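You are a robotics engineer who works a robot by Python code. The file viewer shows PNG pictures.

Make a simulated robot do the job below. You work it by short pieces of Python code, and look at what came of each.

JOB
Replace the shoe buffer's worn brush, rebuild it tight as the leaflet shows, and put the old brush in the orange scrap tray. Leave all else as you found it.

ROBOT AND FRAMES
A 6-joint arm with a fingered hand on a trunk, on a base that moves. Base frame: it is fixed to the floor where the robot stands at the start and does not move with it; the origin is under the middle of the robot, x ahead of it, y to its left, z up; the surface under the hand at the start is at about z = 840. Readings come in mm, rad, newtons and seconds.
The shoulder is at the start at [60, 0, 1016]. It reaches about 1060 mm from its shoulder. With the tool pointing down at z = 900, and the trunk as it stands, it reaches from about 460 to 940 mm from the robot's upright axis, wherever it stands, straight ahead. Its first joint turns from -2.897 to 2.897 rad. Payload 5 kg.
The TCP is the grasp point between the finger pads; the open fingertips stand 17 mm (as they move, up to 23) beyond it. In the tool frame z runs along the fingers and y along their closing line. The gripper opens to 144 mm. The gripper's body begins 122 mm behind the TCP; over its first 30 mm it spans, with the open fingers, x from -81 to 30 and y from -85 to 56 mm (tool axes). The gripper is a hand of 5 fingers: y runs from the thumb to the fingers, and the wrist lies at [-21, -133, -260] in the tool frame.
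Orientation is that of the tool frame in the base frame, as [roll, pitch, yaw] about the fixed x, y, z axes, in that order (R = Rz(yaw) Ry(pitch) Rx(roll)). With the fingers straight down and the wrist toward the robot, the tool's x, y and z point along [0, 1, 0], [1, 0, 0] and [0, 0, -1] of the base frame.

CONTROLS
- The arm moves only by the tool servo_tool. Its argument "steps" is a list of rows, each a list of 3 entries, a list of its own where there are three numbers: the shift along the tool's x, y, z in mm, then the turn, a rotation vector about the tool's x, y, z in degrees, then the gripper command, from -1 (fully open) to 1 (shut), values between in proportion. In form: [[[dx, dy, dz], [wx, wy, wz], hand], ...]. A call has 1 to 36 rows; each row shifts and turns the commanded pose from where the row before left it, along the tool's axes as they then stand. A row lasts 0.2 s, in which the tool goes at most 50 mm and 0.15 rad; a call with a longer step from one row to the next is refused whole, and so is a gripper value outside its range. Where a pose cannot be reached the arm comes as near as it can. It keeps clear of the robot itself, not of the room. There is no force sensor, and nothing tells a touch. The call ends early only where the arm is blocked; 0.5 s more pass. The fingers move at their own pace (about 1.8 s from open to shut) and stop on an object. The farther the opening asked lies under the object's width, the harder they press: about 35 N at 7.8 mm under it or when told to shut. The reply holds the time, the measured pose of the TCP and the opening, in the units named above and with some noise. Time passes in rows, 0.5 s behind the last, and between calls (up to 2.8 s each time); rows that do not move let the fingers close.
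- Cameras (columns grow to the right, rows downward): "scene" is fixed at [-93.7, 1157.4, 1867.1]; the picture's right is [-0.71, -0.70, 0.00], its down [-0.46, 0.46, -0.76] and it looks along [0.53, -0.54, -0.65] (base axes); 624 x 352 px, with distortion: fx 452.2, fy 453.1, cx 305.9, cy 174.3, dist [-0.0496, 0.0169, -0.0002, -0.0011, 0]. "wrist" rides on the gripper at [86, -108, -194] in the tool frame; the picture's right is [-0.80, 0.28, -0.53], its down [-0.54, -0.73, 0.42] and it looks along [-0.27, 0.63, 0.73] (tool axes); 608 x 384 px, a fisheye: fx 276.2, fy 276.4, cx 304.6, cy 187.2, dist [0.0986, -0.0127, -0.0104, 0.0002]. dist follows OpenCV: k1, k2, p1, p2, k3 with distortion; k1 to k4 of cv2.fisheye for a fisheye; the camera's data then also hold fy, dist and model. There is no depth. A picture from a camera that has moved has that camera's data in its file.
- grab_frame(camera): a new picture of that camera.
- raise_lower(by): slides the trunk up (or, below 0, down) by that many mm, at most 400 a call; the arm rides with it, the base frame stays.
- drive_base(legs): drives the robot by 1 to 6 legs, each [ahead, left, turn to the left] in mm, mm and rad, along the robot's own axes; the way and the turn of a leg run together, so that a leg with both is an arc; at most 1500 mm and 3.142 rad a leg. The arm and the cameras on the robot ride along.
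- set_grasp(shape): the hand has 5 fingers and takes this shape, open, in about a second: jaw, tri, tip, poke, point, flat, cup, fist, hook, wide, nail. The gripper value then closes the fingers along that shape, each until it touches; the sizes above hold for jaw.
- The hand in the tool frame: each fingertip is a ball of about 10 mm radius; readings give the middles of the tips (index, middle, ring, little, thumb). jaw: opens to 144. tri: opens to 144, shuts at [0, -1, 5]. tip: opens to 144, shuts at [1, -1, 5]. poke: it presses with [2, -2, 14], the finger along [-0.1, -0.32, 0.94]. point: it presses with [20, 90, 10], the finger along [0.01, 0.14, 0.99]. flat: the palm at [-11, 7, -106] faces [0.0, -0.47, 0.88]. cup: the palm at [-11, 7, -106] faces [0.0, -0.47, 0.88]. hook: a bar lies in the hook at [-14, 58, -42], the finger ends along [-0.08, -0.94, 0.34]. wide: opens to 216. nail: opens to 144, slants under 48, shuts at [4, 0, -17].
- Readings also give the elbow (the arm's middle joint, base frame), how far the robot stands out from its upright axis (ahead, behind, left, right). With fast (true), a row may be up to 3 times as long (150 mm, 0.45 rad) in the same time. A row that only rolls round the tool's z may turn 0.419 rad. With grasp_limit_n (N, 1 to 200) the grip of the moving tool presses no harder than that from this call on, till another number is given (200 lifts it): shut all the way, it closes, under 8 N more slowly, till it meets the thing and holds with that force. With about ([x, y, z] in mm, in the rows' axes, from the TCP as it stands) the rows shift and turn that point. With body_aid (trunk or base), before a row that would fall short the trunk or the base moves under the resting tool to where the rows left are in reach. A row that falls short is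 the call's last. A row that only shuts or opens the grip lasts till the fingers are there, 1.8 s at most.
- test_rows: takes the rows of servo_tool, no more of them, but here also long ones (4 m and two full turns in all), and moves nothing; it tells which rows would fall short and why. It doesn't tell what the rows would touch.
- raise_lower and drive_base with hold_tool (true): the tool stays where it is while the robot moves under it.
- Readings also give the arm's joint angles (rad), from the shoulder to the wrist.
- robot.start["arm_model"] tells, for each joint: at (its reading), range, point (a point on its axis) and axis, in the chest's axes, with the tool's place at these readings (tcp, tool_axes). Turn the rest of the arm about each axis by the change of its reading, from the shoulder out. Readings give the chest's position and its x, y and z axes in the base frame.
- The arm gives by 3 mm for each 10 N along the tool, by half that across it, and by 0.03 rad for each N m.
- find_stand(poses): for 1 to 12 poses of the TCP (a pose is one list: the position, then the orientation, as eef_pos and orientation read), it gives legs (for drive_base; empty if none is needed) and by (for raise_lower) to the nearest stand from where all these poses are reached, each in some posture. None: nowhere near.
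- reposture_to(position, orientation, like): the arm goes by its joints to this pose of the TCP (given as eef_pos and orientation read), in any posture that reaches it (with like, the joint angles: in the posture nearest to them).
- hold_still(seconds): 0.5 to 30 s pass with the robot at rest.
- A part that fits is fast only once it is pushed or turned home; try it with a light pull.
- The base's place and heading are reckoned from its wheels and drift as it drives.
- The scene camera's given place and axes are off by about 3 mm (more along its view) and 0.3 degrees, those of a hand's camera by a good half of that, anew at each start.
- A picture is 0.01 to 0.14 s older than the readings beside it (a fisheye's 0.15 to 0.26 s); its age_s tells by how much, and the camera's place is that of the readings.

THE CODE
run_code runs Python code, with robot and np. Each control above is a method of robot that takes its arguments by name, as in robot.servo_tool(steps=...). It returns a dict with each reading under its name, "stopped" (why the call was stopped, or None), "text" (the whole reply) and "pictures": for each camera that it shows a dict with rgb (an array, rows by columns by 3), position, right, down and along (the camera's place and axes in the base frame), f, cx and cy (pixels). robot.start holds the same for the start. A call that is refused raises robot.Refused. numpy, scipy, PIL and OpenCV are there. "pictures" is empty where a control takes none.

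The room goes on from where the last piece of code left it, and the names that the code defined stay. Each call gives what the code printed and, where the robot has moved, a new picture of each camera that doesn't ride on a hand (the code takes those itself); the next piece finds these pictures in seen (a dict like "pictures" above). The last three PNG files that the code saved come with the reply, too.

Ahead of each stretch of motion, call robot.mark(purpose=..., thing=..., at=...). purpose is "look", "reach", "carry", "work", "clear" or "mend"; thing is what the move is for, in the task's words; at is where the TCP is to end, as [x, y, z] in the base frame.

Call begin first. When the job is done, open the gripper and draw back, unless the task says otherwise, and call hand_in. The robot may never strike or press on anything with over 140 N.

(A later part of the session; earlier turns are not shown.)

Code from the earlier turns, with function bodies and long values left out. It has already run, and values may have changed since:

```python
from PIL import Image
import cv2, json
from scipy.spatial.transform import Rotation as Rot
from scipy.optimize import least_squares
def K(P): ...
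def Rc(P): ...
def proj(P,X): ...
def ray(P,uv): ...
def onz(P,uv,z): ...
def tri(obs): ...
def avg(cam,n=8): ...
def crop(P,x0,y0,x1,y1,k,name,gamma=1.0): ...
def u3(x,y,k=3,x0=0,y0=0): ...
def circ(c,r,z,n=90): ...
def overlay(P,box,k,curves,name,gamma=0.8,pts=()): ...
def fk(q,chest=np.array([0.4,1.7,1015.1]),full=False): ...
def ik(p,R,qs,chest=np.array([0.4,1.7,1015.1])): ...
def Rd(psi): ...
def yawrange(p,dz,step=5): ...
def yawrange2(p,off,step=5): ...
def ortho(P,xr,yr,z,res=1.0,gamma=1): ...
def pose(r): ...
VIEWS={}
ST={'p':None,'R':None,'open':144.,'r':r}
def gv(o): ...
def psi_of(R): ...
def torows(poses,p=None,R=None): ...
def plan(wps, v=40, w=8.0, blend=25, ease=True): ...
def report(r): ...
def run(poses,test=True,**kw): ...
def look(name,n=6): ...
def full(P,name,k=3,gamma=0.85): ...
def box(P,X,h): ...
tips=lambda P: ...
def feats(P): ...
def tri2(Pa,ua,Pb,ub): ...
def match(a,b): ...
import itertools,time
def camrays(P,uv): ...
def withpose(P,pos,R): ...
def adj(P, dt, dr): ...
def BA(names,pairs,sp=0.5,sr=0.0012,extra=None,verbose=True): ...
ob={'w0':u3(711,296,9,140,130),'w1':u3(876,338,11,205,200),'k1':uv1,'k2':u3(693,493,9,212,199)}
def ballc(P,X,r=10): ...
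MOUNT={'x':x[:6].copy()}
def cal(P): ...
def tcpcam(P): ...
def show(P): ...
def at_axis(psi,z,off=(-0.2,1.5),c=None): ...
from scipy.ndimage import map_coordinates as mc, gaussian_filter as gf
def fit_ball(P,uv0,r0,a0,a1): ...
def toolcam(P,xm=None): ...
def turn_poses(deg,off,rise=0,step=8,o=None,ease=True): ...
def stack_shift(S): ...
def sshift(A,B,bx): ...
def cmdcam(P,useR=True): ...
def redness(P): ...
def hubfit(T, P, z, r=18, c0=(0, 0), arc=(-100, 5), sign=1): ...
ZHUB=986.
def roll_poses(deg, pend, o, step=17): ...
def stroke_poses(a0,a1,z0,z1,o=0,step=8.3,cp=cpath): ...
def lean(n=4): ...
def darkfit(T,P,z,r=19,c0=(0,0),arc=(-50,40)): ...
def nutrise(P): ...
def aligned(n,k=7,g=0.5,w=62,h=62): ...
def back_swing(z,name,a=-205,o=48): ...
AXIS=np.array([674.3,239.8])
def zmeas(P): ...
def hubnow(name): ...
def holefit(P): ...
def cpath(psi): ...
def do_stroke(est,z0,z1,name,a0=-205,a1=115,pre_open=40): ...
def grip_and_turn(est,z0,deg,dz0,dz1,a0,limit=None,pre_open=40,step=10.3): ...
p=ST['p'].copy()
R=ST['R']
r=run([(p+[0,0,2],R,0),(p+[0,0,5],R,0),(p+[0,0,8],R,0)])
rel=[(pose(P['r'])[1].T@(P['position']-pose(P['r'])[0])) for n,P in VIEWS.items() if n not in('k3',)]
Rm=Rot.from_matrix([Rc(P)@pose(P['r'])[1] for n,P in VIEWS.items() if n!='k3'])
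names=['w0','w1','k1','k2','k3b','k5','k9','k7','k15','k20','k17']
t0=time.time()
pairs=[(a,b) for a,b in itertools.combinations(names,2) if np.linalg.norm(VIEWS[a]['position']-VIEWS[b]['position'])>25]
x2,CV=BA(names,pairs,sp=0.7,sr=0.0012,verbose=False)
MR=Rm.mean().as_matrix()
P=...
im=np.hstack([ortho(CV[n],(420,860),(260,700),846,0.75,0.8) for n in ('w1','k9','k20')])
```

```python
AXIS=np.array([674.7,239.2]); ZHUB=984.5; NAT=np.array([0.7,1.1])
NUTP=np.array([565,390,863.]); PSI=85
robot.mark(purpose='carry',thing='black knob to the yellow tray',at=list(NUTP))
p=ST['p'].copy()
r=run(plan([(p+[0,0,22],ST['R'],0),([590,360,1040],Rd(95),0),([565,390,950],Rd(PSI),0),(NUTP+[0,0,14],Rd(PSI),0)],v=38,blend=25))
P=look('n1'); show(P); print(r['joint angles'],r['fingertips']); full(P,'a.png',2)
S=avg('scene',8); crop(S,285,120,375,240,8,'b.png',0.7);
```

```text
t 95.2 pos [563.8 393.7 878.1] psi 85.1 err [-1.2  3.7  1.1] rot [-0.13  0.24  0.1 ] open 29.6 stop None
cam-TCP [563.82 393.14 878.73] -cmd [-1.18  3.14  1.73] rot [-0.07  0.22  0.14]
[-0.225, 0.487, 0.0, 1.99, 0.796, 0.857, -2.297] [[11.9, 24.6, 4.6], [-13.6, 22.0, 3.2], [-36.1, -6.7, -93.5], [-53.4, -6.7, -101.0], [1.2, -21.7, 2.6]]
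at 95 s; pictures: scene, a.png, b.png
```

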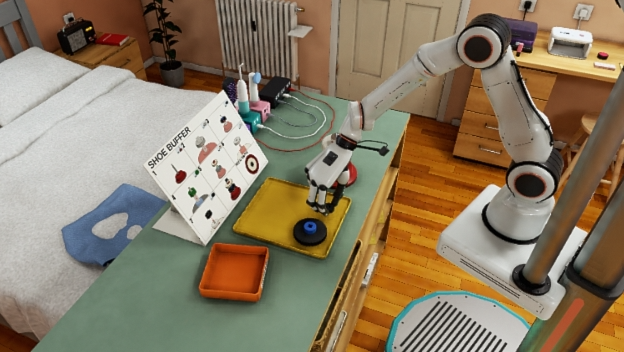

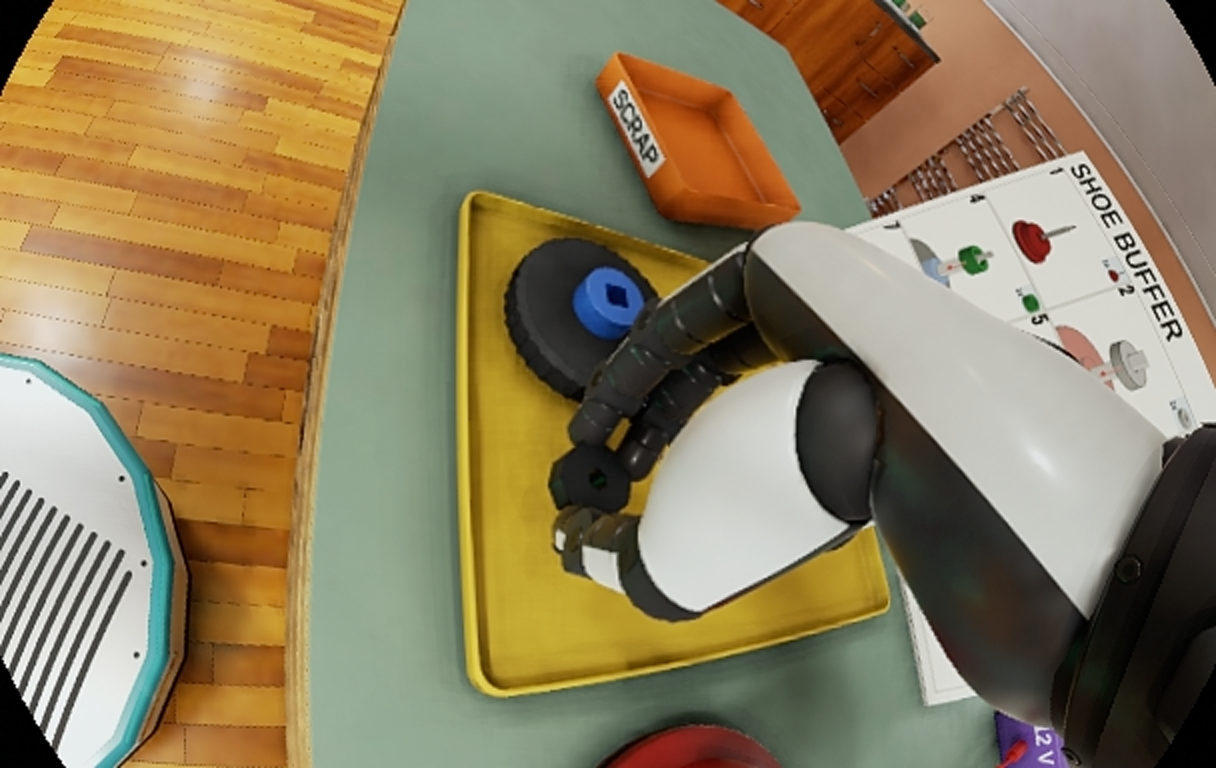

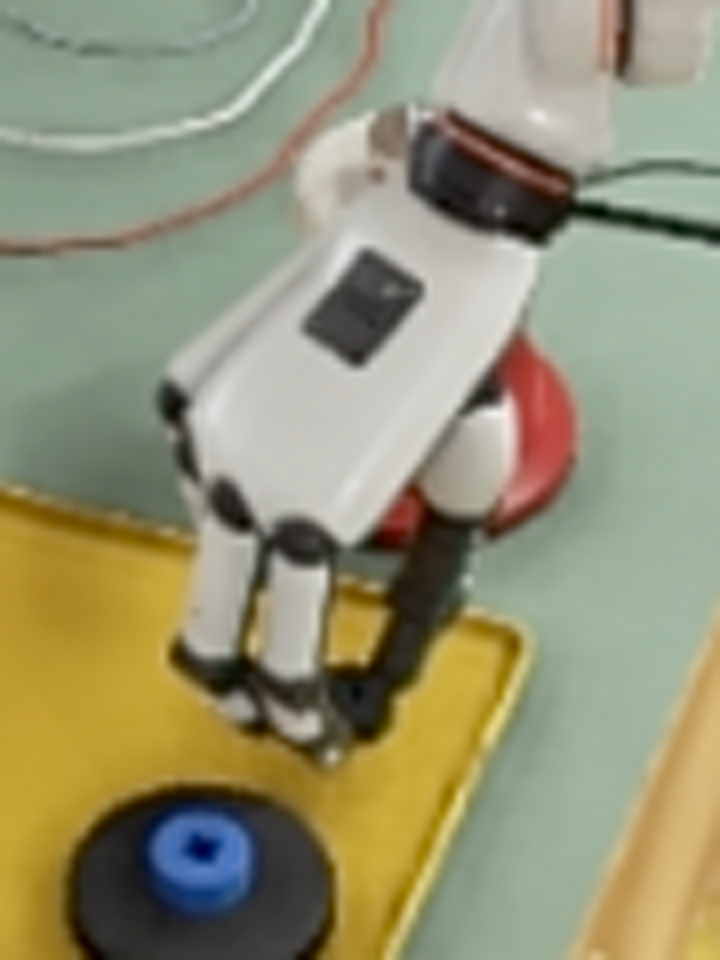

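```python
N1=cal(VIEWS['n1'])
def px_from_ortho(P,col,row,z=846): return proj(P,[860-row*.75,700-col*.75,z])[0]
X,e=tri([(CV['w1'],u3(434,441,12,65,200)),(CV['k20'],px_from_ortho(CV['k20'],218,430)),(CV['k9'],px_from_ortho(CV['k9'],245,420)),(N1,u3(617,296,2))]); print(X,e)
c=X[:2]; zb=X[2]
overlay(N1,(240,105,345,210),9,[circ(c,19,zb),circ(c,19,zb-16),circ(c,47,zb-16),circ(c,50,zb-36)],'a.png',0.55);
crop(N1,265,205,335,290,9,'b.png',0.5);
```

```text
[546.54 497.56 880.55] [0.4, 0.5, 0.5, 0.4]
at 95 s; pictures: a.png, b.png
```

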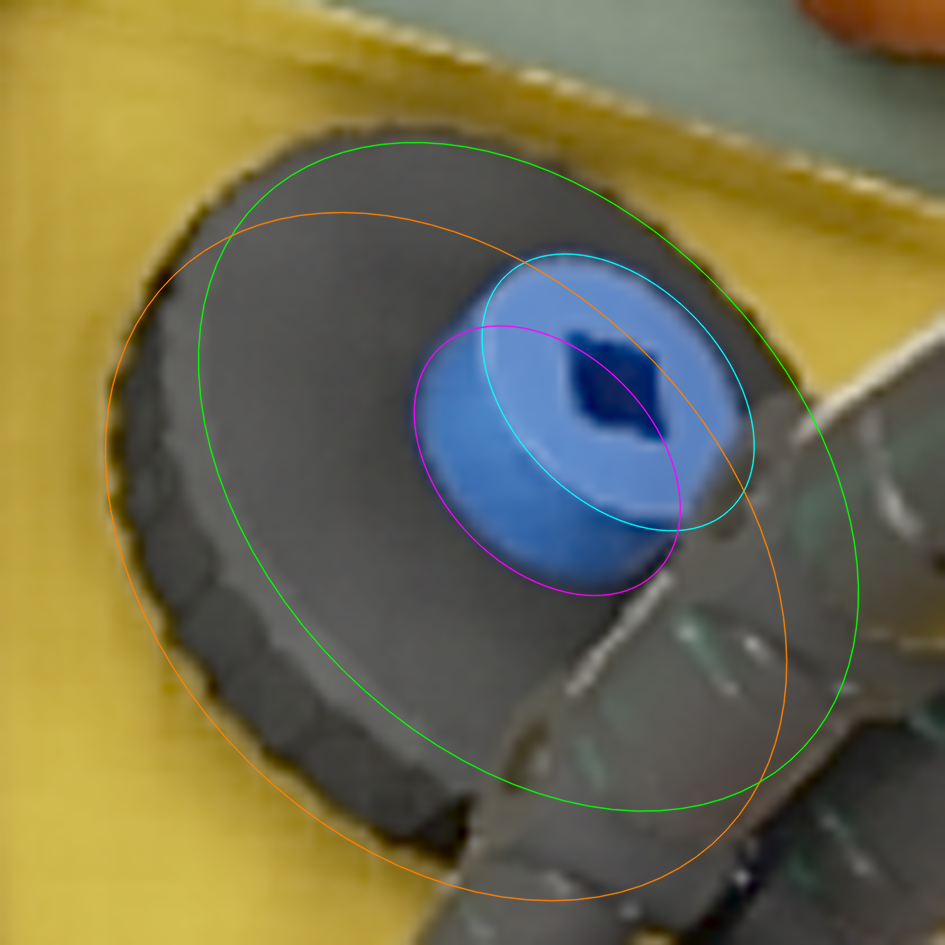

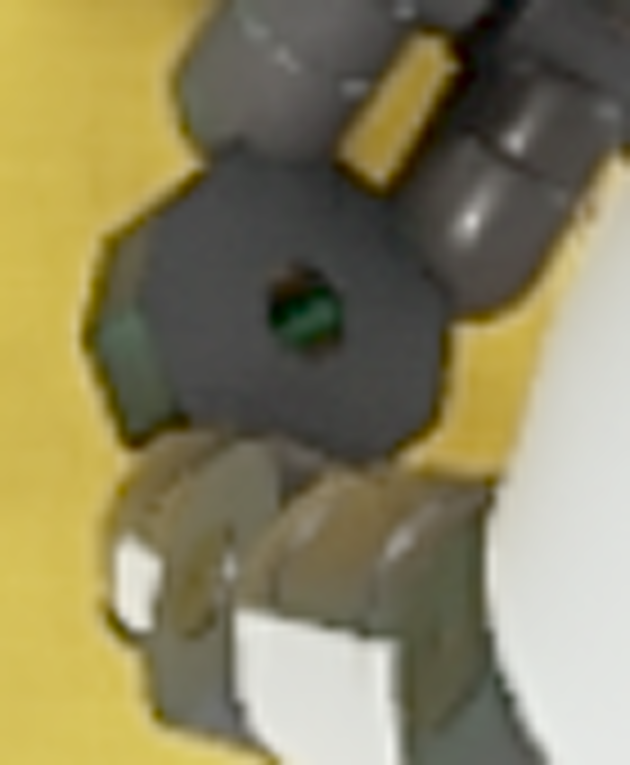

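```python
p=ST['p'].copy(); R=ST['R']
r=run([(p-[0,0,7],R,0),(p-[0,0,14],R,0),(p-[0,0,18],R,0)])
P=look('n2'); show(P); print(r['fingertips'])
robot.mark(purpose='clear',thing='black knob',at=list(ST['p']+[0,0,30]))
r=run([(ST['p'],R,46)]); P=look('n3'); show(P)
Image.fromarray(np.hstack([crop(VIEWS[n],260,200,340,290,8,None,0.5) for n in ('n2','n3')])).save('a.png')
```

```text
t 96.1 pos [565.2 391.2 862. ] psi 85.1 err [0.2 1.2 3. ] rot [-0.08  0.12  0.1 ] open 29.9 stop None
cam-TCP [563.6  391.43 862.11] -cmd [-1.4   1.43  3.11] rot [-0.09  0.15  0.17]
[[11.9, 24.6, 4.6], [-13.0, 21.2, 2.6], [-36.1, -6.7, -93.5], [-53.4, -6.7, -101.0], [1.2, -21.7, 2.6]]
t 97.6 pos [565.4 390.8 861.6] psi 85.3 err [0.4 0.8 2.6] rot [-0.14  0.13  0.27] open 49.3 stop None
cam-TCP [563.76 390.95 861.7 ] -cmd [-1.24  0.95  2.7 ] rot [-0.21  0.15  0.2 ]
at 98 s; pictures: scene, a.png
```

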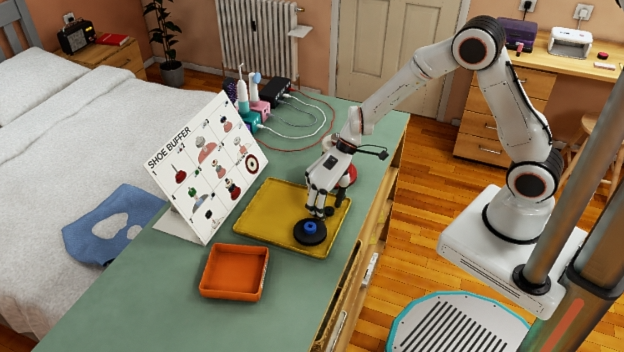

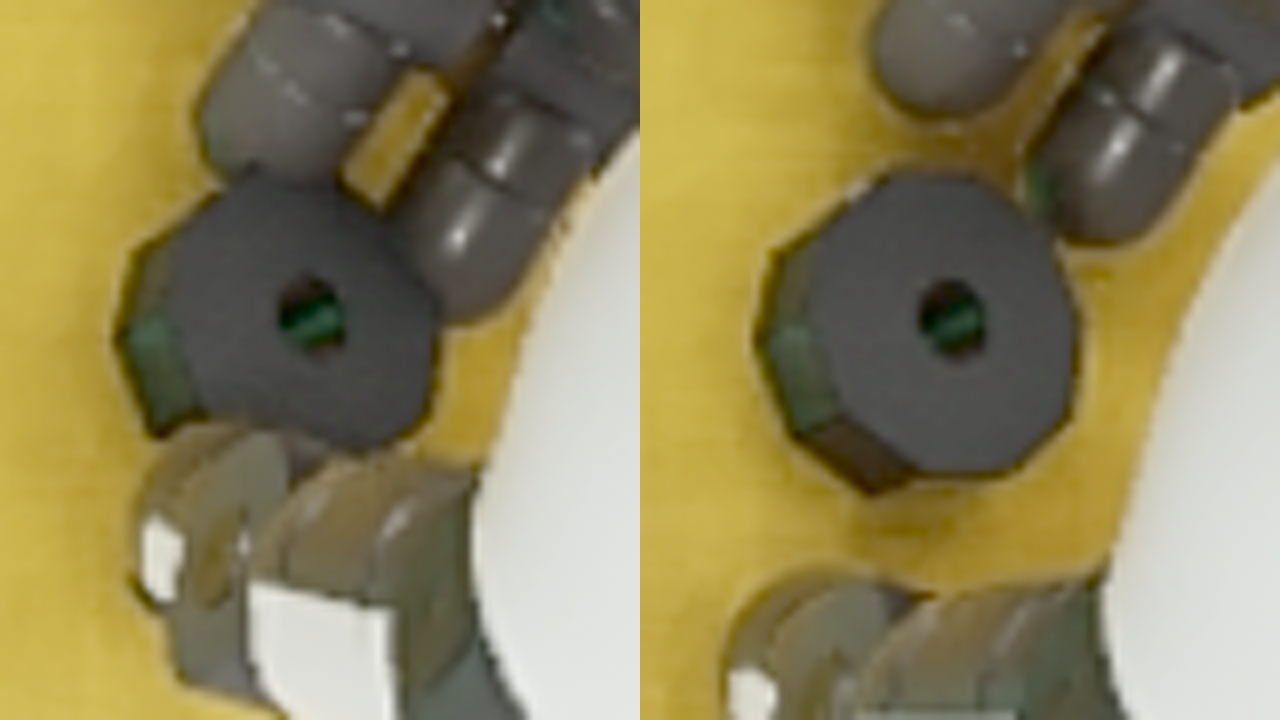

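```python
NUT_REL=dict(pose=(ST['p'].copy(),ST['R'].copy()),view='n3')
robot.mark(purpose='reach',thing='top washer',at=[675,239,1010])
p=ST['p'].copy(); ph,R=at_axis(PSI,1048,NAT,AXIS)
r=run(plan([(p+[0,0,45],R,48),([585,355,1030],R,56),(ph+[-15,20,22],R,60),(ph,R,60)],v=38,blend=25)+[(ph,R,60)])
P=look('v1'); show(P); Q=cal(P); b=box(P,[674,240,1005],45); print(b)
crop(P,*b,11,'a.png',0.7)
S=avg('scene',10); crop(S,315,110,362,170,15,'b.png',0.7); print(stack_shift(S))
```

```text
t 100.4 pos [ 675.4  237.8 1048. ] psi 85.2 err [ 0.1  -0.24  0.  ] rot [0.05 0.17 0.21] open 58.6 stop None
cam-TCP [ 674.21  238.55 1047.13] -cmd [-1.1   0.51 -0.87] rot [0.07 0.18 0.17]
(231, 210, 321, 300)
{'pad': array([-0.  , -0.09]), 'base': array([-0.02,  0.  ]), 'ref': array([-0.13,  0.01])}
at 100 s; pictures: scene, a.png, b.png
```

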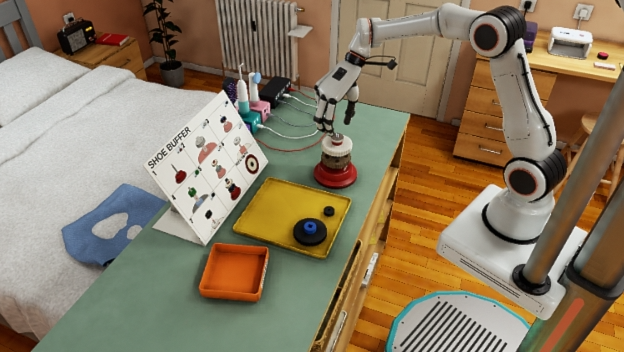

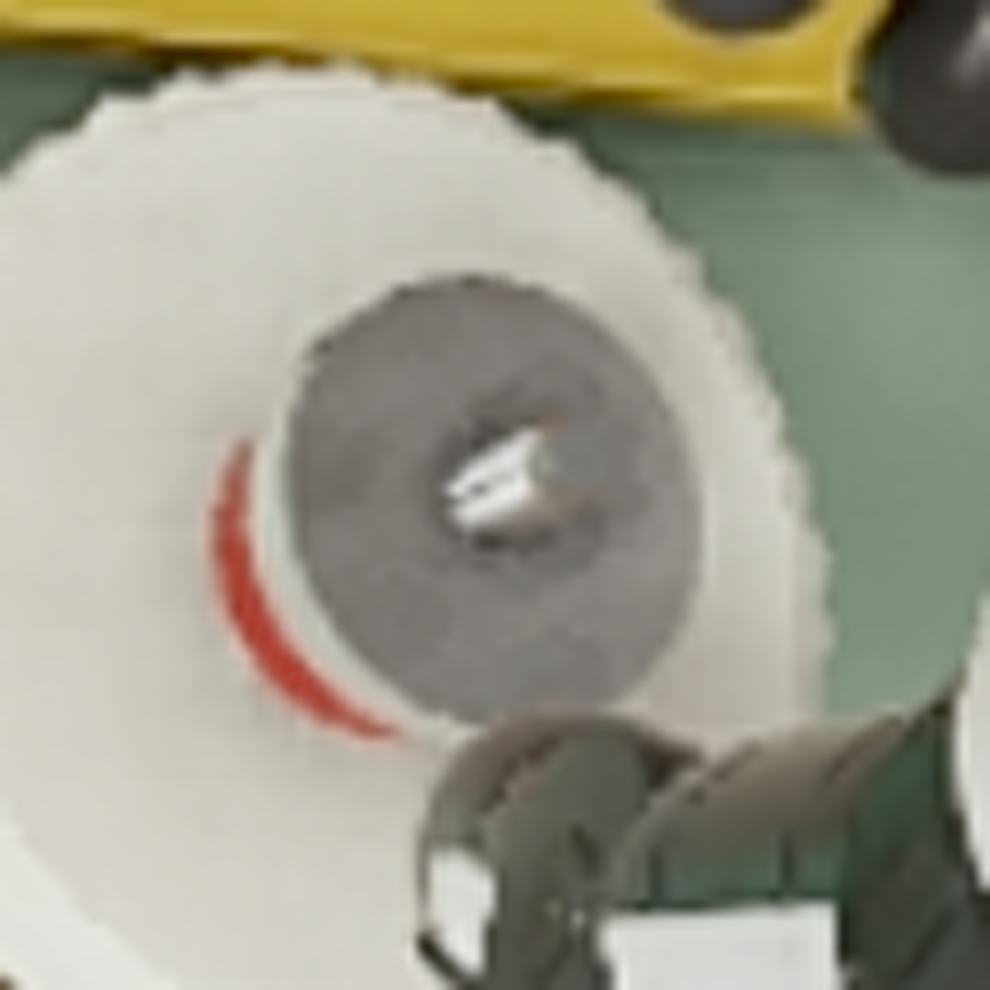

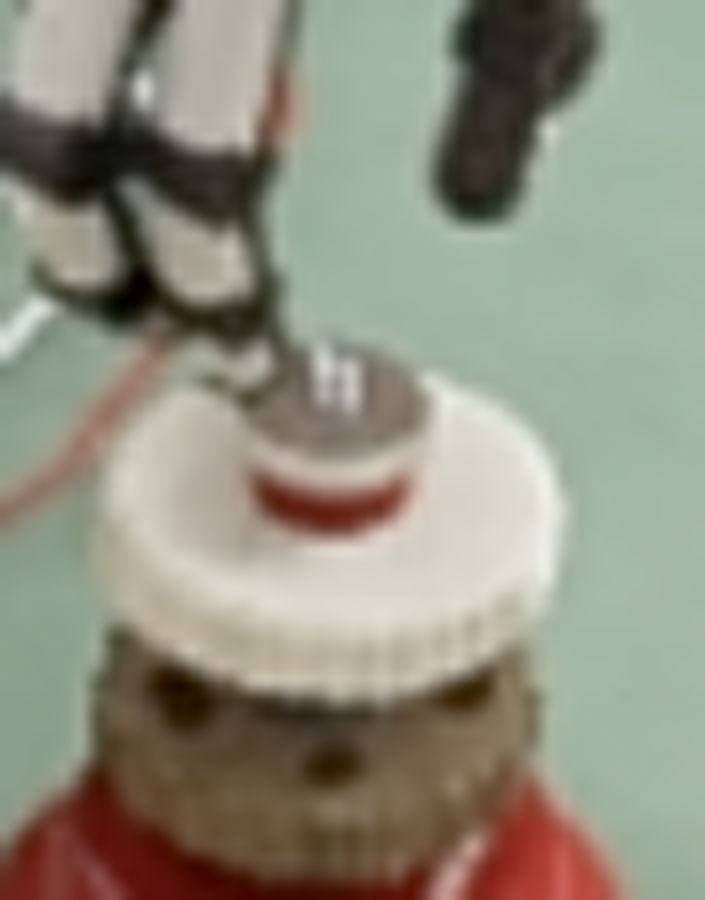

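```python
def edgepts(T,g,z,c_,r,arc,sign,w=3.0,n=40,thr=0.0):
    pts=[]
    for a in np.radians(np.linspace(arc[0],arc[1],n)):
        d=np.array([np.cos(a),np.sin(a)]); s=np.linspace(r-w,r+w,61); Q=np.c_[c_+s[:,None]*d,np.full(61,z)]
        u=proj(T,Q); v=mc(g,[u[:,1],u[:,0]],order=3,mode='nearest'); dv=np.gradient(gf(v,3)); dv=np.abs(dv) if sign==0 else sign*dv; i=np.argmax(dv)
        if dv[i]>thr and 0<i<60: pts.append(Q[i,:2])
    return np.array(pts)
def cfit(T,g,z,c0,r,arcs,sign,free_r=True,w=3.0,thr=0.0):
    c_=np.array(c0,float)
    for it in range(4):
        pts=np.vstack([p_ for p_ in (edgepts(T,g,z,c_,r,a,sign,w,thr=thr) for a in arcs) if len(p_)])
        s=least_squares(lambda v:np.linalg.norm(pts-v[:2],axis=1)-(v[2] if free_r else r),np.r_[c_,r],loss='soft_l1',f_scale=.25); c_=s.x[:2]
        if free_r: r=s.x[2]
    return c_,round(float(r),2),len(pts),round(float(np.median(np.abs(s.fun))),2)
gray=lambda P:P['rgb'].astype(float).mean(2)
P=VIEWS['v1']; T=toolcam(P); z=zmeas(P); h=hubfit(T,P,z-ZHUB); print(z,h, (P['cmd'][1].T@np.r_[AXIS-tcpcam(P)[0][:2],0])[:2])
for zw in (1005,1007,1009): print(zw,cfit(T,gray(P),z-zw,h[0],20,[(-70,215)],1))
h=h[0]
overlay(T,(231,210,321,300),11,[circ(h,20.3,z-1007),circ(h,20.3,z-1000),circ(h,18,z-984.5),circ(h,4,z-1020),circ(h,4,z-1007)],'a.png',0.7);
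```

```text
1047.5671790692693 (array([ 0.64, -1.06]), 24, 0.14) [-0.44  0.69]
1005 (array([ 0.18, -0.5 ]), 20.88, 40, 0.1)
1007 (array([ 0.9 , -1.42]), 20.7, 40, 0.1)
1009 (array([ 1.61, -2.34]), 20.53, 40, 0.1)
at 100 s; pictures: a.png
```

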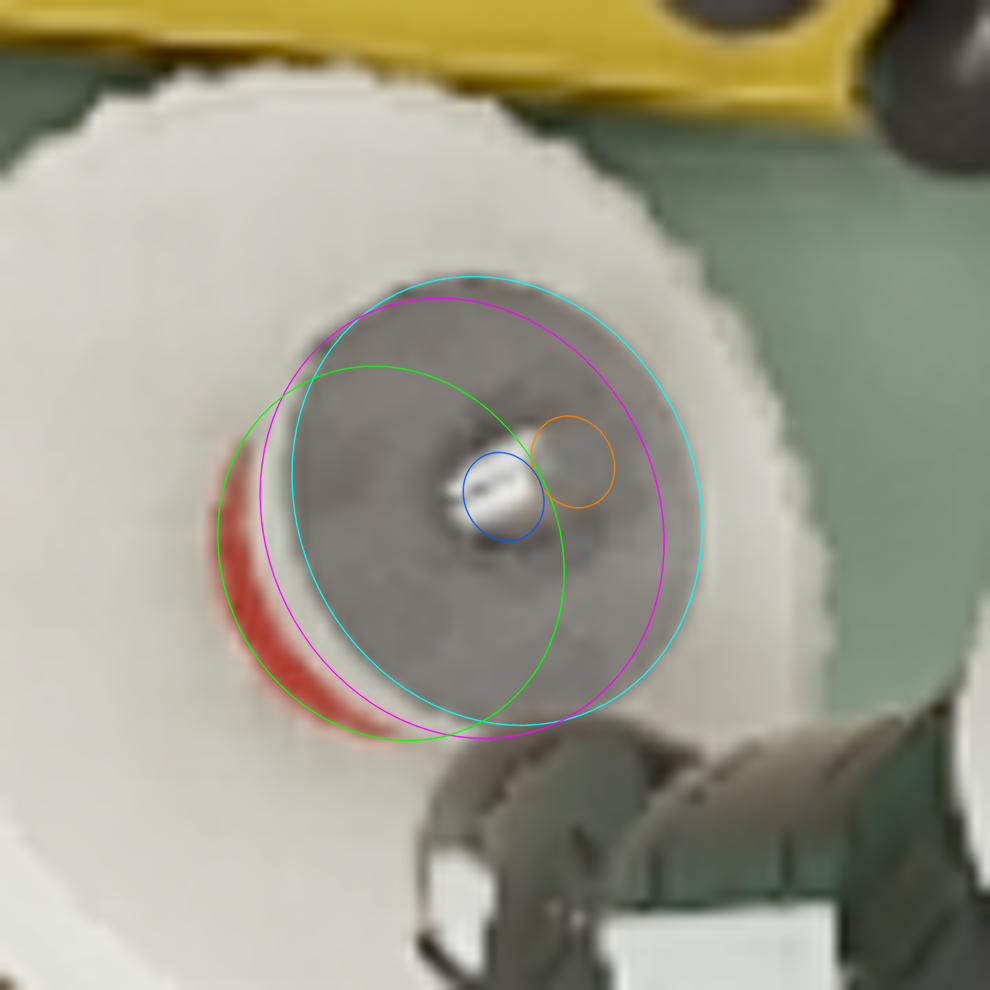

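```python
def regress(fn,z0,names):
    A=[];y=[]
    for n in names:
        P=VIEWS[n]; T=toolcam(P); pc,Rc_=tcpcam(P); pe,Re=pose(P['r']); p=(pc+pe)/2; R=Rot.from_matrix([Rc_,Re]).mean().as_matrix()
        Wc=withpose(P,p+R@T['position'],Rc(T)@R.T); ps=psi_of(R)
        try: c_=fn(Wc,P,ps)
        except Exception as ex: print(n,'fail'); continue
        v=np.r_[c_,z0]-Wc['position']; v=v[:2]/v[2]
        A+= [[1,0,-v[0]],[0,1,-v[1]]]; y+=list(c_)
    s,*_=np.linalg.lstsq(np.array(A),np.array(y),rcond=None); return s[:2],z0+s[2],np.std(np.array(A)@s-y)
nm=['k2','k3b','k4','k5','k7','k8','k9','k10','k11','k13','k15','k17','k20','v1']
print('hub foot',regress(lambda Wc,P,ps:hubfit(Wc,P,984.5,r=18.3,c0=AXIS,arc=(ps+85,ps+190))[0],984.5,nm))
print('washer top',regress(lambda Wc,P,ps:cfit(Wc,gray(P),1006.3,AXIS,20.7,[(ps+70,ps+170)],1,free_r=False,w=3.5,thr=1)[0],1006.3,nm))
def basefit(Wc,P,ps,z=852,r=74.5,free=False): return cfit(Wc,redness(P),z,AXIS,r,[(ps+75,ps+205)],-1,free_r=free,w=5,thr=0.004)
print('base',regress(lambda Wc,P,ps:basefit(Wc,P,ps)[0],852,nm))
print([basefit(cal(VIEWS[n]),VIEWS[n],psi_of(VIEWS[n]['cmd'][1]),free=True)[1:] for n in nm])
```

```text
hub foot (array([674.7, 239.1]), np.float64(983.9587996137236), np.float64(0.7580836245497286))
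washer top (array([674.72, 239.14]), np.float64(1005.1650853001859), np.float64(0.7277136504887202))
base (array([674.93, 239.21]), np.float64(847.605698254375), np.float64(0.9210708383037255))
[(74.61, 40, 0.18), (74.5, 40, 0.16), (74.02, 40, 0.17), (74.46, 40, 0.17), (73.32, 40, 0.18), (74.16, 40, 0.18), (75.25, 40, 0.34), (73.09, 40, 0.17), (74.52, 40, 0.17), (74.59, 40, 0.16), (74.71, 40, 0.17), (74.56, 40, 0.17), (73.62, 40, 0.16), (74.84, 40, 0.17)]
at 100 s; pictures: none, as the robot has not moved
```

```python
AXIS=np.array([674.7,239.15]); ZHUB=983.8; ZW=1005.6
def washer_in_tool(P,zw,c0=(0,0),arcs=((-60,60),)):
    return cfit(toolcam(P),gray(P),zmeas(P)-zw,c0,20.6,arcs,1,free_r=False,thr=1)
NAT=np.array([0.4,1.3]); R=ST['R']; P=VIEWS['v1']
w=washer_in_tool(P,ZW,arcs=((-70,215),))[0]
p=ST['p']+R@np.r_[w-NAT,0]+[0,0,1005.8-zmeas(P)]
r=run(plan([(p+[0,0,20],R,58),(p,R,54)],v=18,blend=10)+[(p,R,54)])
P=look('v2'); show(P); z=zmeas(P); w=washer_in_tool(P,ZW,arcs=((-60,60),(150,230))); h=hubfit(toolcam(P),P,z-ZHUB); print(z,w,h,r['fingertips'])
overlay(toolcam(P),(250,195,340,285),9,[circ(w[0],20.6,z-ZW),circ(w[0],20.6,z-ZW+7.5),circ(h[0],18,z-ZHUB)],'a.png',0.7);
```

```text
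t 101.4 pos [ 675.7  235.2 1007. ] psi 85.2 err [ 0.6  -0.9   0.77] rot [-0.02  0.17  0.21] open 54.4 stop None
cam-TCP [ 674.89  235.19 1006.04] -cmd [-0.2 -0.9 -0.2] rot [-0.19  0.21  0.17]
1006.5181296096446 (array([1.96, 1.24]), 20.6, 80, 0.1) (array([1.7 , 1.48]), 25, 0.14) [[11.9, 35.9, 5.5], [-11.8, 37.1, 5.5], [-34.7, -10.5, -77.3], [-51.2, -11.6, -88.1], [0.3, -37.5, 4.1]]
at 101 s; pictures: scene, a.png
```

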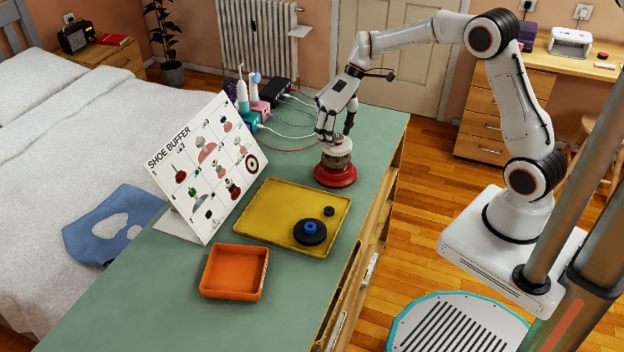

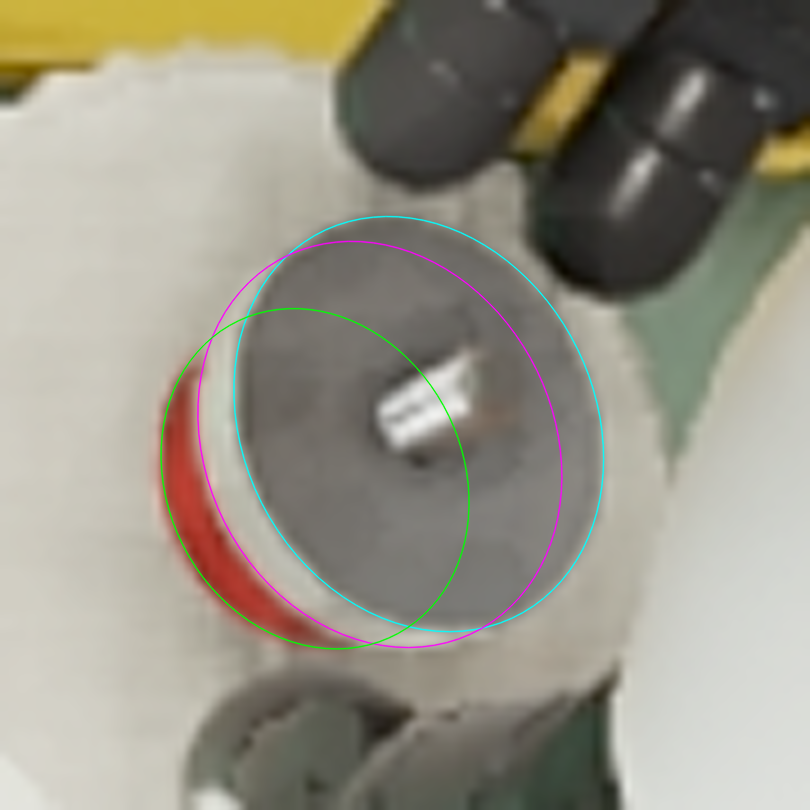

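```python
R=ST['R']; p=ST['p']+R@np.array([1.5,0,0.2])
r=run([(p,R,48),(p,R,0)],grasp_limit_n=15); print(r['fingertips'])
P=look('v3'); z=zmeas(P); print(z,washer_in_tool(P,ZW,arcs=((-40,50),(170,215))),hubfit(toolcam(P),P,z-ZHUB))
robot.mark(purpose='carry',thing='top washer, off the stud',at=[675,237,1035])
r=run([(p+[0,0,d],R,0) for d in (2,6,11,17,23,28)]); print(r['fingertips'])
P=look('v4'); lean()
Image.fromarray(np.hstack([crop(VIEWS[n],240,195,340,295,8,None,0.7) for n in ('v3','v4')])).save('a.png')
```

```text
t 103.3 pos [ 673.5  237.  1005.8] psi 85.2 err [-0.1   0.77 -0.23] rot [-0.02  0.12  0.21] open 33.1 stop None
[[12.8, 26.0, 5.9], [-13.1, 24.8, 4.6], [-34.3, -10.2, -84.2], [-50.4, -10.7, -93.6], [0.8, -26.6, 4.4]]
1005.5488022583984 (array([0.39, 1.08]), 20.6, 73, 0.3) (array([0.49, 1.39]), 20, 0.11)
t 105.0 pos [ 673.   237.9 1033.3] psi 85.2 err [-0.6   1.67 -0.73] rot [-0.09  0.06  0.15] open 32.6 stop None
[[12.8, 26.0, 5.9], [-13.1, 24.8, 4.6], [-36.0, -7.7, -93.4], [-52.7, -8.1, -99.5], [0.8, -26.6, 4.4]]
lean px pad [-0.01 -0.1 ] base [-0.01  0.  ]
at 105 s; pictures: scene, a.png
```

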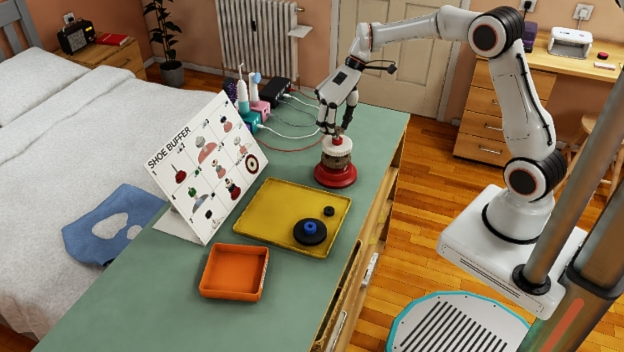

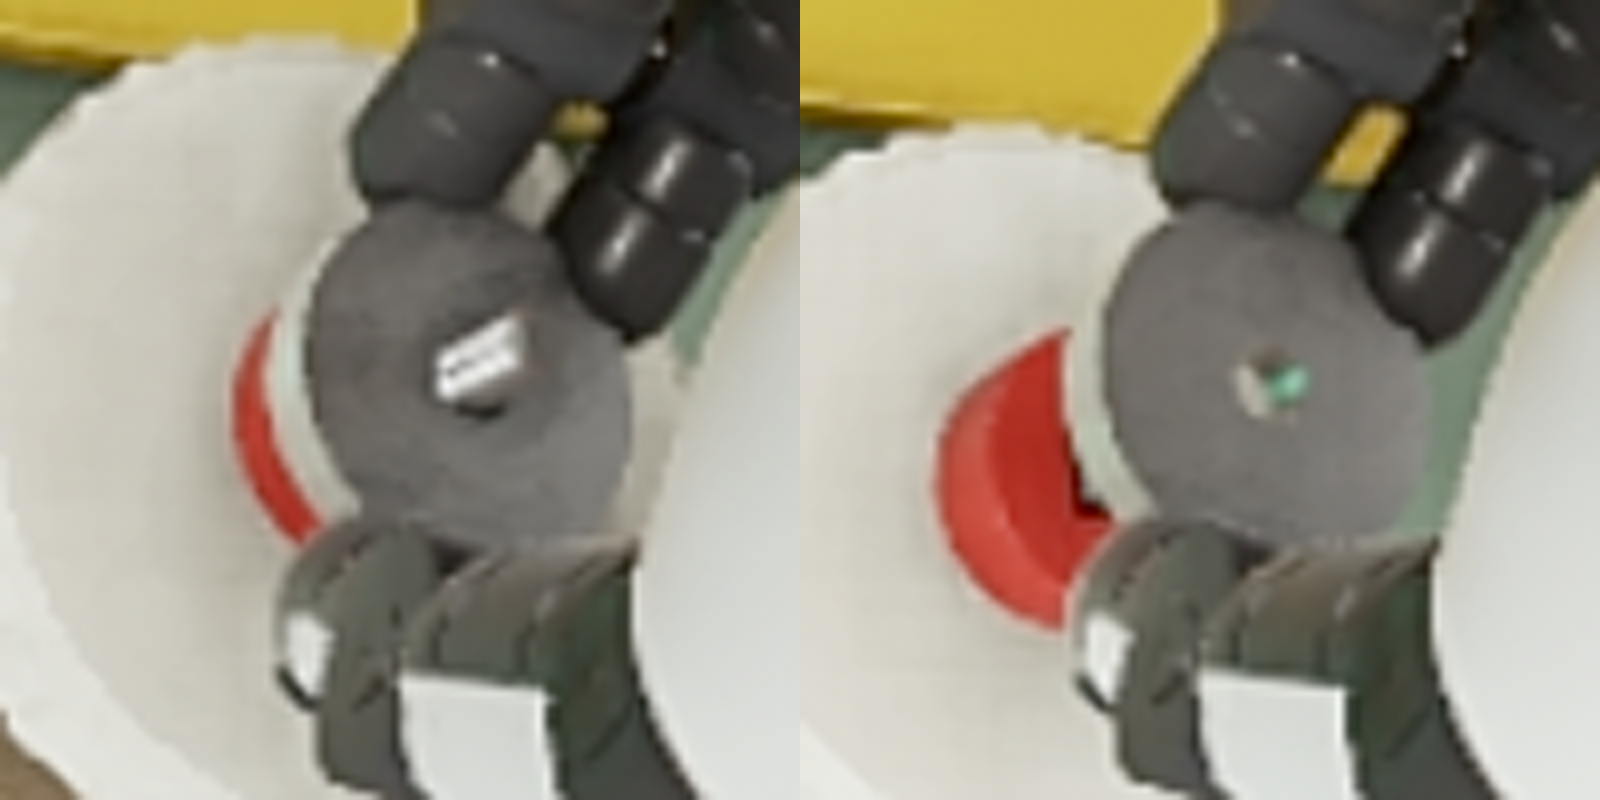

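```python
NUTC=onz(cal(VIEWS['n3']),u3(312,320,8,260,200),862)[0]; print(NUTC)
pt,R=at_axis(PSI,870,NAT,NUTC[:2])
robot.mark(purpose='carry',thing='top washer to the yellow tray',at=list(pt))
p=ST['p'].copy()
r=run(plan([(p+[0,0,18],R,0),([590,360,1035],R,0),(pt+[0,0,90],R,0),(pt+[0,0,30],R,0)],v=38,blend=25)+[(pt+[0,0,30],R,0)])
P=look('v5'); show(P); z=zmeas(P); T=toolcam(P); c_=(tcpcam(P)[1].T@(NUTC-tcpcam(P)[0]))[:2]; print(z,c_)
overlay(T,(240,200,340,300),8,[circ(c_,17,z-862),circ(c_,17,z-850),circ(NAT,20.6,0)],'a.png',0.6);
```

```text
[562.53 393.75 862.  ]
t 107.5 pos [561.9 390.9 898.9] psi 85.2 err [-0.91 -1.52 -1.1 ] rot [-0.21  0.02  0.15] open 32.1 stop None
cam-TCP [561.64 391.58 899.64] -cmd [-1.18 -0.84 -0.36] rot [-0.23  0.1   0.19]
899.2723351848214 [-0.76  2.39]
at 108 s; pictures: scene, a.png
```

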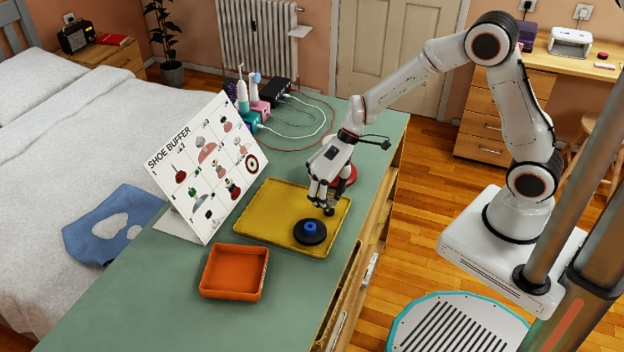

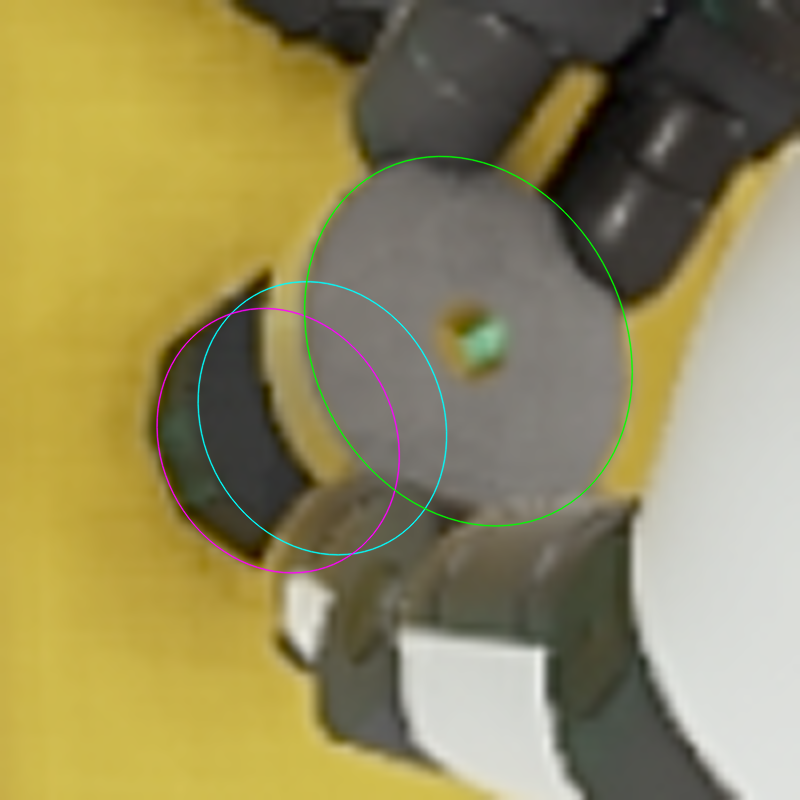

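```python
R=ST['R']; p=ST['p']+R@np.array([-0.4,2.0,0])+[0,0,868.8-z]
r=run([(p+[0,0,d],R,0) for d in (24,14,6,1.5,0,0)]); P=look('v6'); show(P); print(r['fingertips'])
robot.mark(purpose='clear',thing='top washer',at=list(p+[0,0,30]))
r=run([(p,R,54)]); P=look('v7'); show(P); print(washer_in_tool(P,zmeas(P),arcs=((-60,60),(150,230))))
Image.fromarray(np.hstack([crop(VIEWS[n],250,195,340,290,8,None,0.6) for n in ('v6','v7')])).save('a.png')
```

```text
t 108.8 pos [564.6 393.3 869.4] psi 85.2 err [ 1.21 -1.08 -0.13] rot [-0.09  0.01  0.15] open 32.1 stop None
cam-TCP [562.64 393.37 870.65] -cmd [-0.74 -1.01  1.12] rot [-0.07  0.09  0.16]
[[12.8, 26.0, 5.9], [-13.1, 24.8, 4.6], [-35.5, -6.6, -92.8], [-52.7, -8.1, -99.5], [0.8, -26.6, 4.4]]
t 110.5 pos [563.8 394.2 870.2] psi 85.2 err [ 0.41 -0.18  0.67] rot [-0.09  0.01  0.15] open 53.7 stop None
cam-TCP [564.48 393.11 869.04] -cmd [ 1.09 -1.27 -0.49] rot [-0.14  0.19  0.1 ]
(array([0.78, 0.84]), 20.6, 29, 0.11)
at 111 s; pictures: scene, a.png
```

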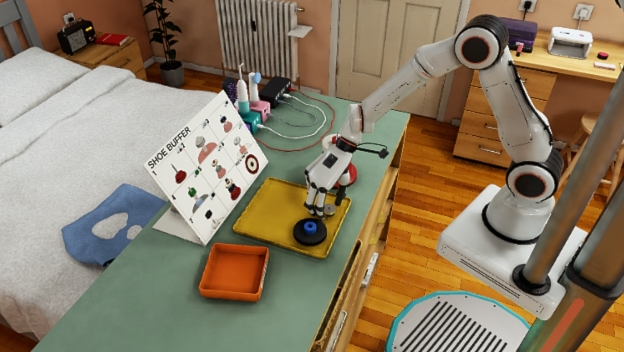

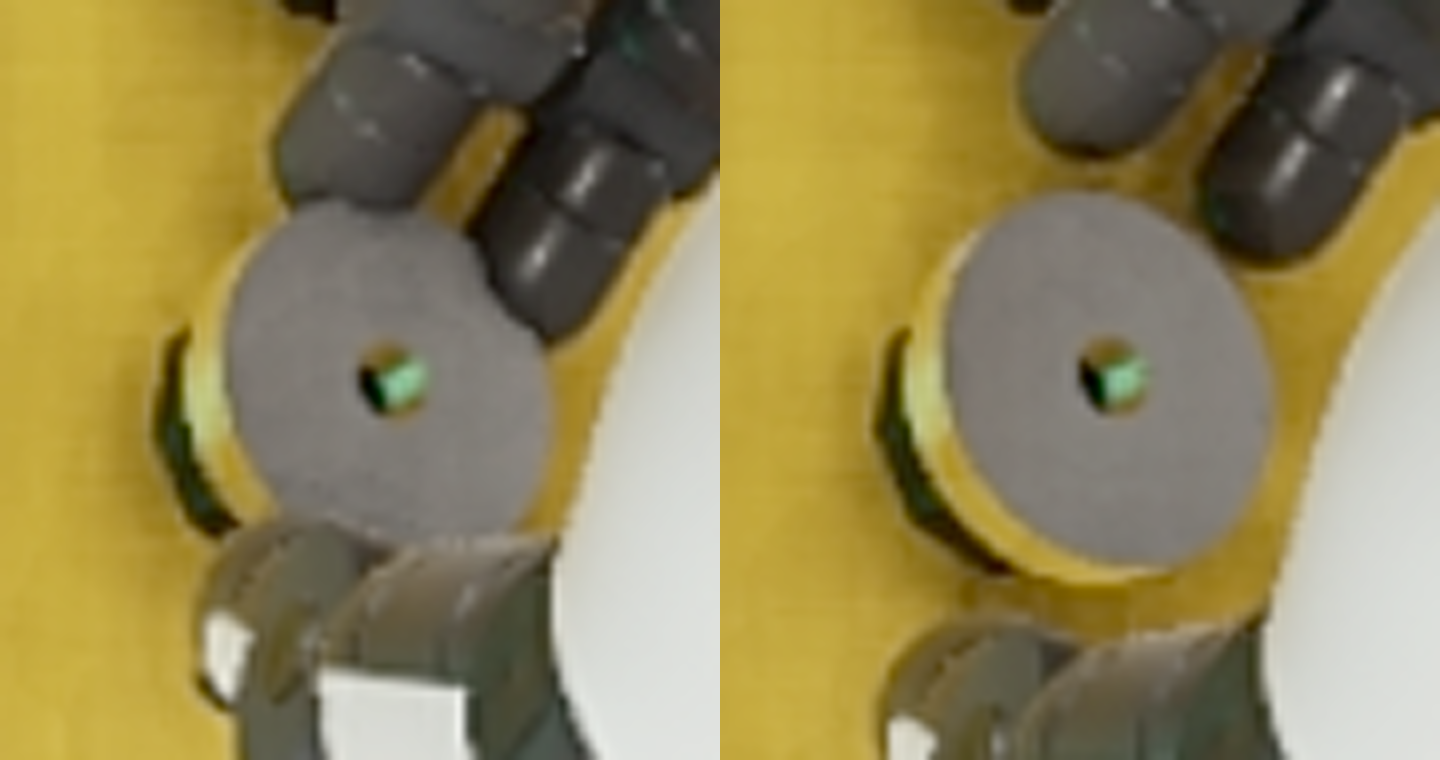

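```python
WASH_REL=dict(pose=(ST['p'].copy(),ST['R'].copy()),view='v7')
robot.mark(purpose='reach',thing='white pad',at=[675,238,998])
p=ST['p'].copy(); ph,R=at_axis(PSI,1030,NAT,AXIS)
r=run(plan([(p+[0,0,45],R,54),([585,355,1030],R,56),(ph+[-12,16,30],R,58),(ph,R,58)],v=38,blend=22)+[(ph,R,58)])
P=look('p1',10); show(P); b=box(P,[674,240,1000],40); print(b)
crop(P,*b,13,'a.png',0.7)
```

```text
t 113.4 pos [ 674.4  239.  1028.7] psi 85.2 err [-0.59  1.18 -1.3 ] rot [-0.09  0.01  0.15] open 56.6 stop None
cam-TCP [ 674.56  237.82 1027.83] -cmd [-0.43 -0.   -2.17] rot [-0.06  0.1   0.12]
(243, 211, 323, 291)
at 113 s; pictures: scene, a.png
```

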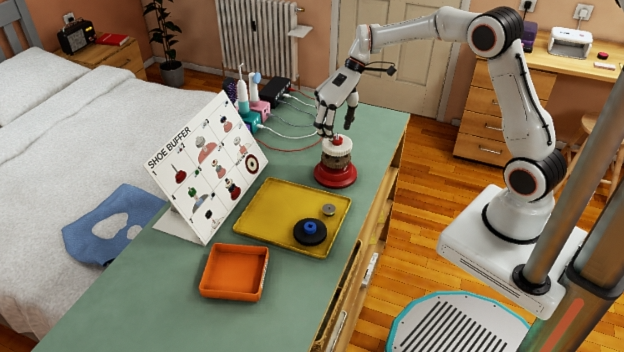

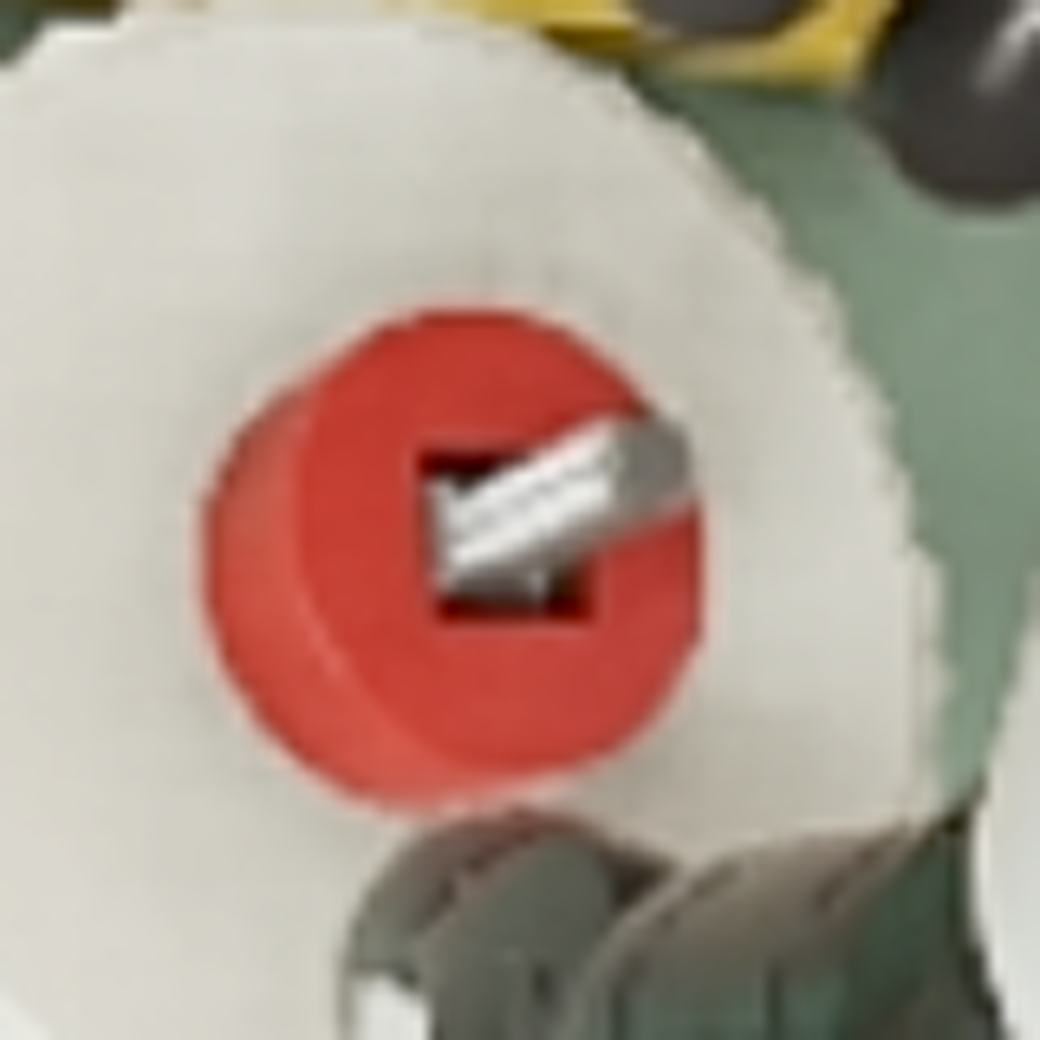

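```python
def sqpts(c_,ang,s,z,n=2):
    a=np.radians(ang+np.array([45,135,225,315,45])); V=np.c_[c_[0]+s/np.sqrt(2)*np.cos(a),c_[1]+s/np.sqrt(2)*np.sin(a),np.full(5,z)]
    return V
def sqfit(T,g,z,c0,ang0,s0=13.,sign=1,sides=(0,1,2,3),free_s=True,w=1.8,frac=0.36,thr=0.0):
    v=np.r_[c0,ang0,s0]
    for it in range(5):
        pts=[];ks=[]
        for k in sides:
            a=np.radians(v[2]+90*k); n_=np.array([np.cos(a),np.sin(a)]); t_=np.array([-n_[1],n_[0]])
            for t in np.linspace(-frac,frac,11)*v[3]:
                s=np.linspace(v[3]/2-w,v[3]/2+w,41); Q=np.c_[v[:2]+t*t_+s[:,None]*n_,np.full(41,z)]; u=proj(T,Q)
                dv=sign*np.gradient(gf(mc(g,[u[:,1],u[:,0]],order=3),2.5)); i=np.argmax(dv)
                if 0<i<40 and dv[i]>thr: pts.append(Q[i,:2]); ks.append(k)
        pts=np.array(pts); ks=np.array(ks)
        f=lambda x:((pts-x[:2])*np.c_[np.cos(np.radians(x[2]+90*ks)),np.sin(np.radians(x[2]+90*ks))]).sum(1)-(x[3] if free_s else s0)/2
        s=least_squares(f,v,loss='soft_l1',f_scale=.15); v=s.x.copy()
        if not free_s: v[3]=s0
    return v,len(pts),round(float(np.median(np.abs(s.fun))),2)
def topview(T,P,z,c_=(0,0),half=24,k=16,gamma=0.7):
    s=np.arange(-half,half,1/k); X,Y=np.meshgrid(-s+c_[0],-s+c_[1]); uv=proj(T,np.c_[X.ravel(),Y.ravel(),np.full(X.size,z)]).reshape(X.shape+(2,)).astype(np.float32)
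    im=cv2.remap((255*(P['rgb']/255.)**gamma).astype(np.uint8),uv[...,0],uv[...,1],cv2.INTER_CUBIC); return im,(lambda C:np.int32(16*np.c_[(c_[0]-np.array(C)[:,0]+half)*k,(c_[1]-np.array(C)[:,1]+half)*k]))
def tv(T,P,z,curves,c_=(0,0),half=24,k=16,gamma=0.7):
    im,f=topview(T,P,z,c_,half,k,gamma)
    for C in curves: cv2.polylines(im,[f(C)],False,(0,255,255),1,cv2.LINE_AA,4)
    return im
P=VIEWS['p1']; T=toolcam(P); z=zmeas(P); h=hubfit(T,P,z-ZHUB); print(z,h)
for zt_ in (997,998.5,1000): print(zt_,cfit(T,redness(P),z-zt_,h[0],18,[(45,215)],-1,thr=0.004))
ZHT=998.3
ct=cfit(T,redness(P),z-ZHT,h[0],18,[(45,215)],-1,thr=0.004)
sq=sqfit(T,P['rgb'][...,0].astype(float),z-ZHT,ct[0],-20,13,thr=1); print(ct,sq)
Image.fromarray(tv(T,P,z-ZHT,[circ(ct[0],ct[1],0),sqpts(sq[0][:2],sq[0][2],sq[0][3],0)])).save('a.png')
```

```text
1028.2649968054573 (array([ 0.29, -0.17]), 25, 0.14)
997 (array([ 0.71, -0.52]), 17.31, 36, 0.1)
998.5 (array([ 1.27, -1.25]), 17.19, 36, 0.1)
1000 (array([ 1.83, -1.97]), 17.07, 36, 0.1)
(array([ 1.2 , -1.16]), 17.22, 36, 0.1) (array([  1.11,  -0.92, -33.26,  13.08]), 38, 0.27)
at 113 s; pictures: a.png
```

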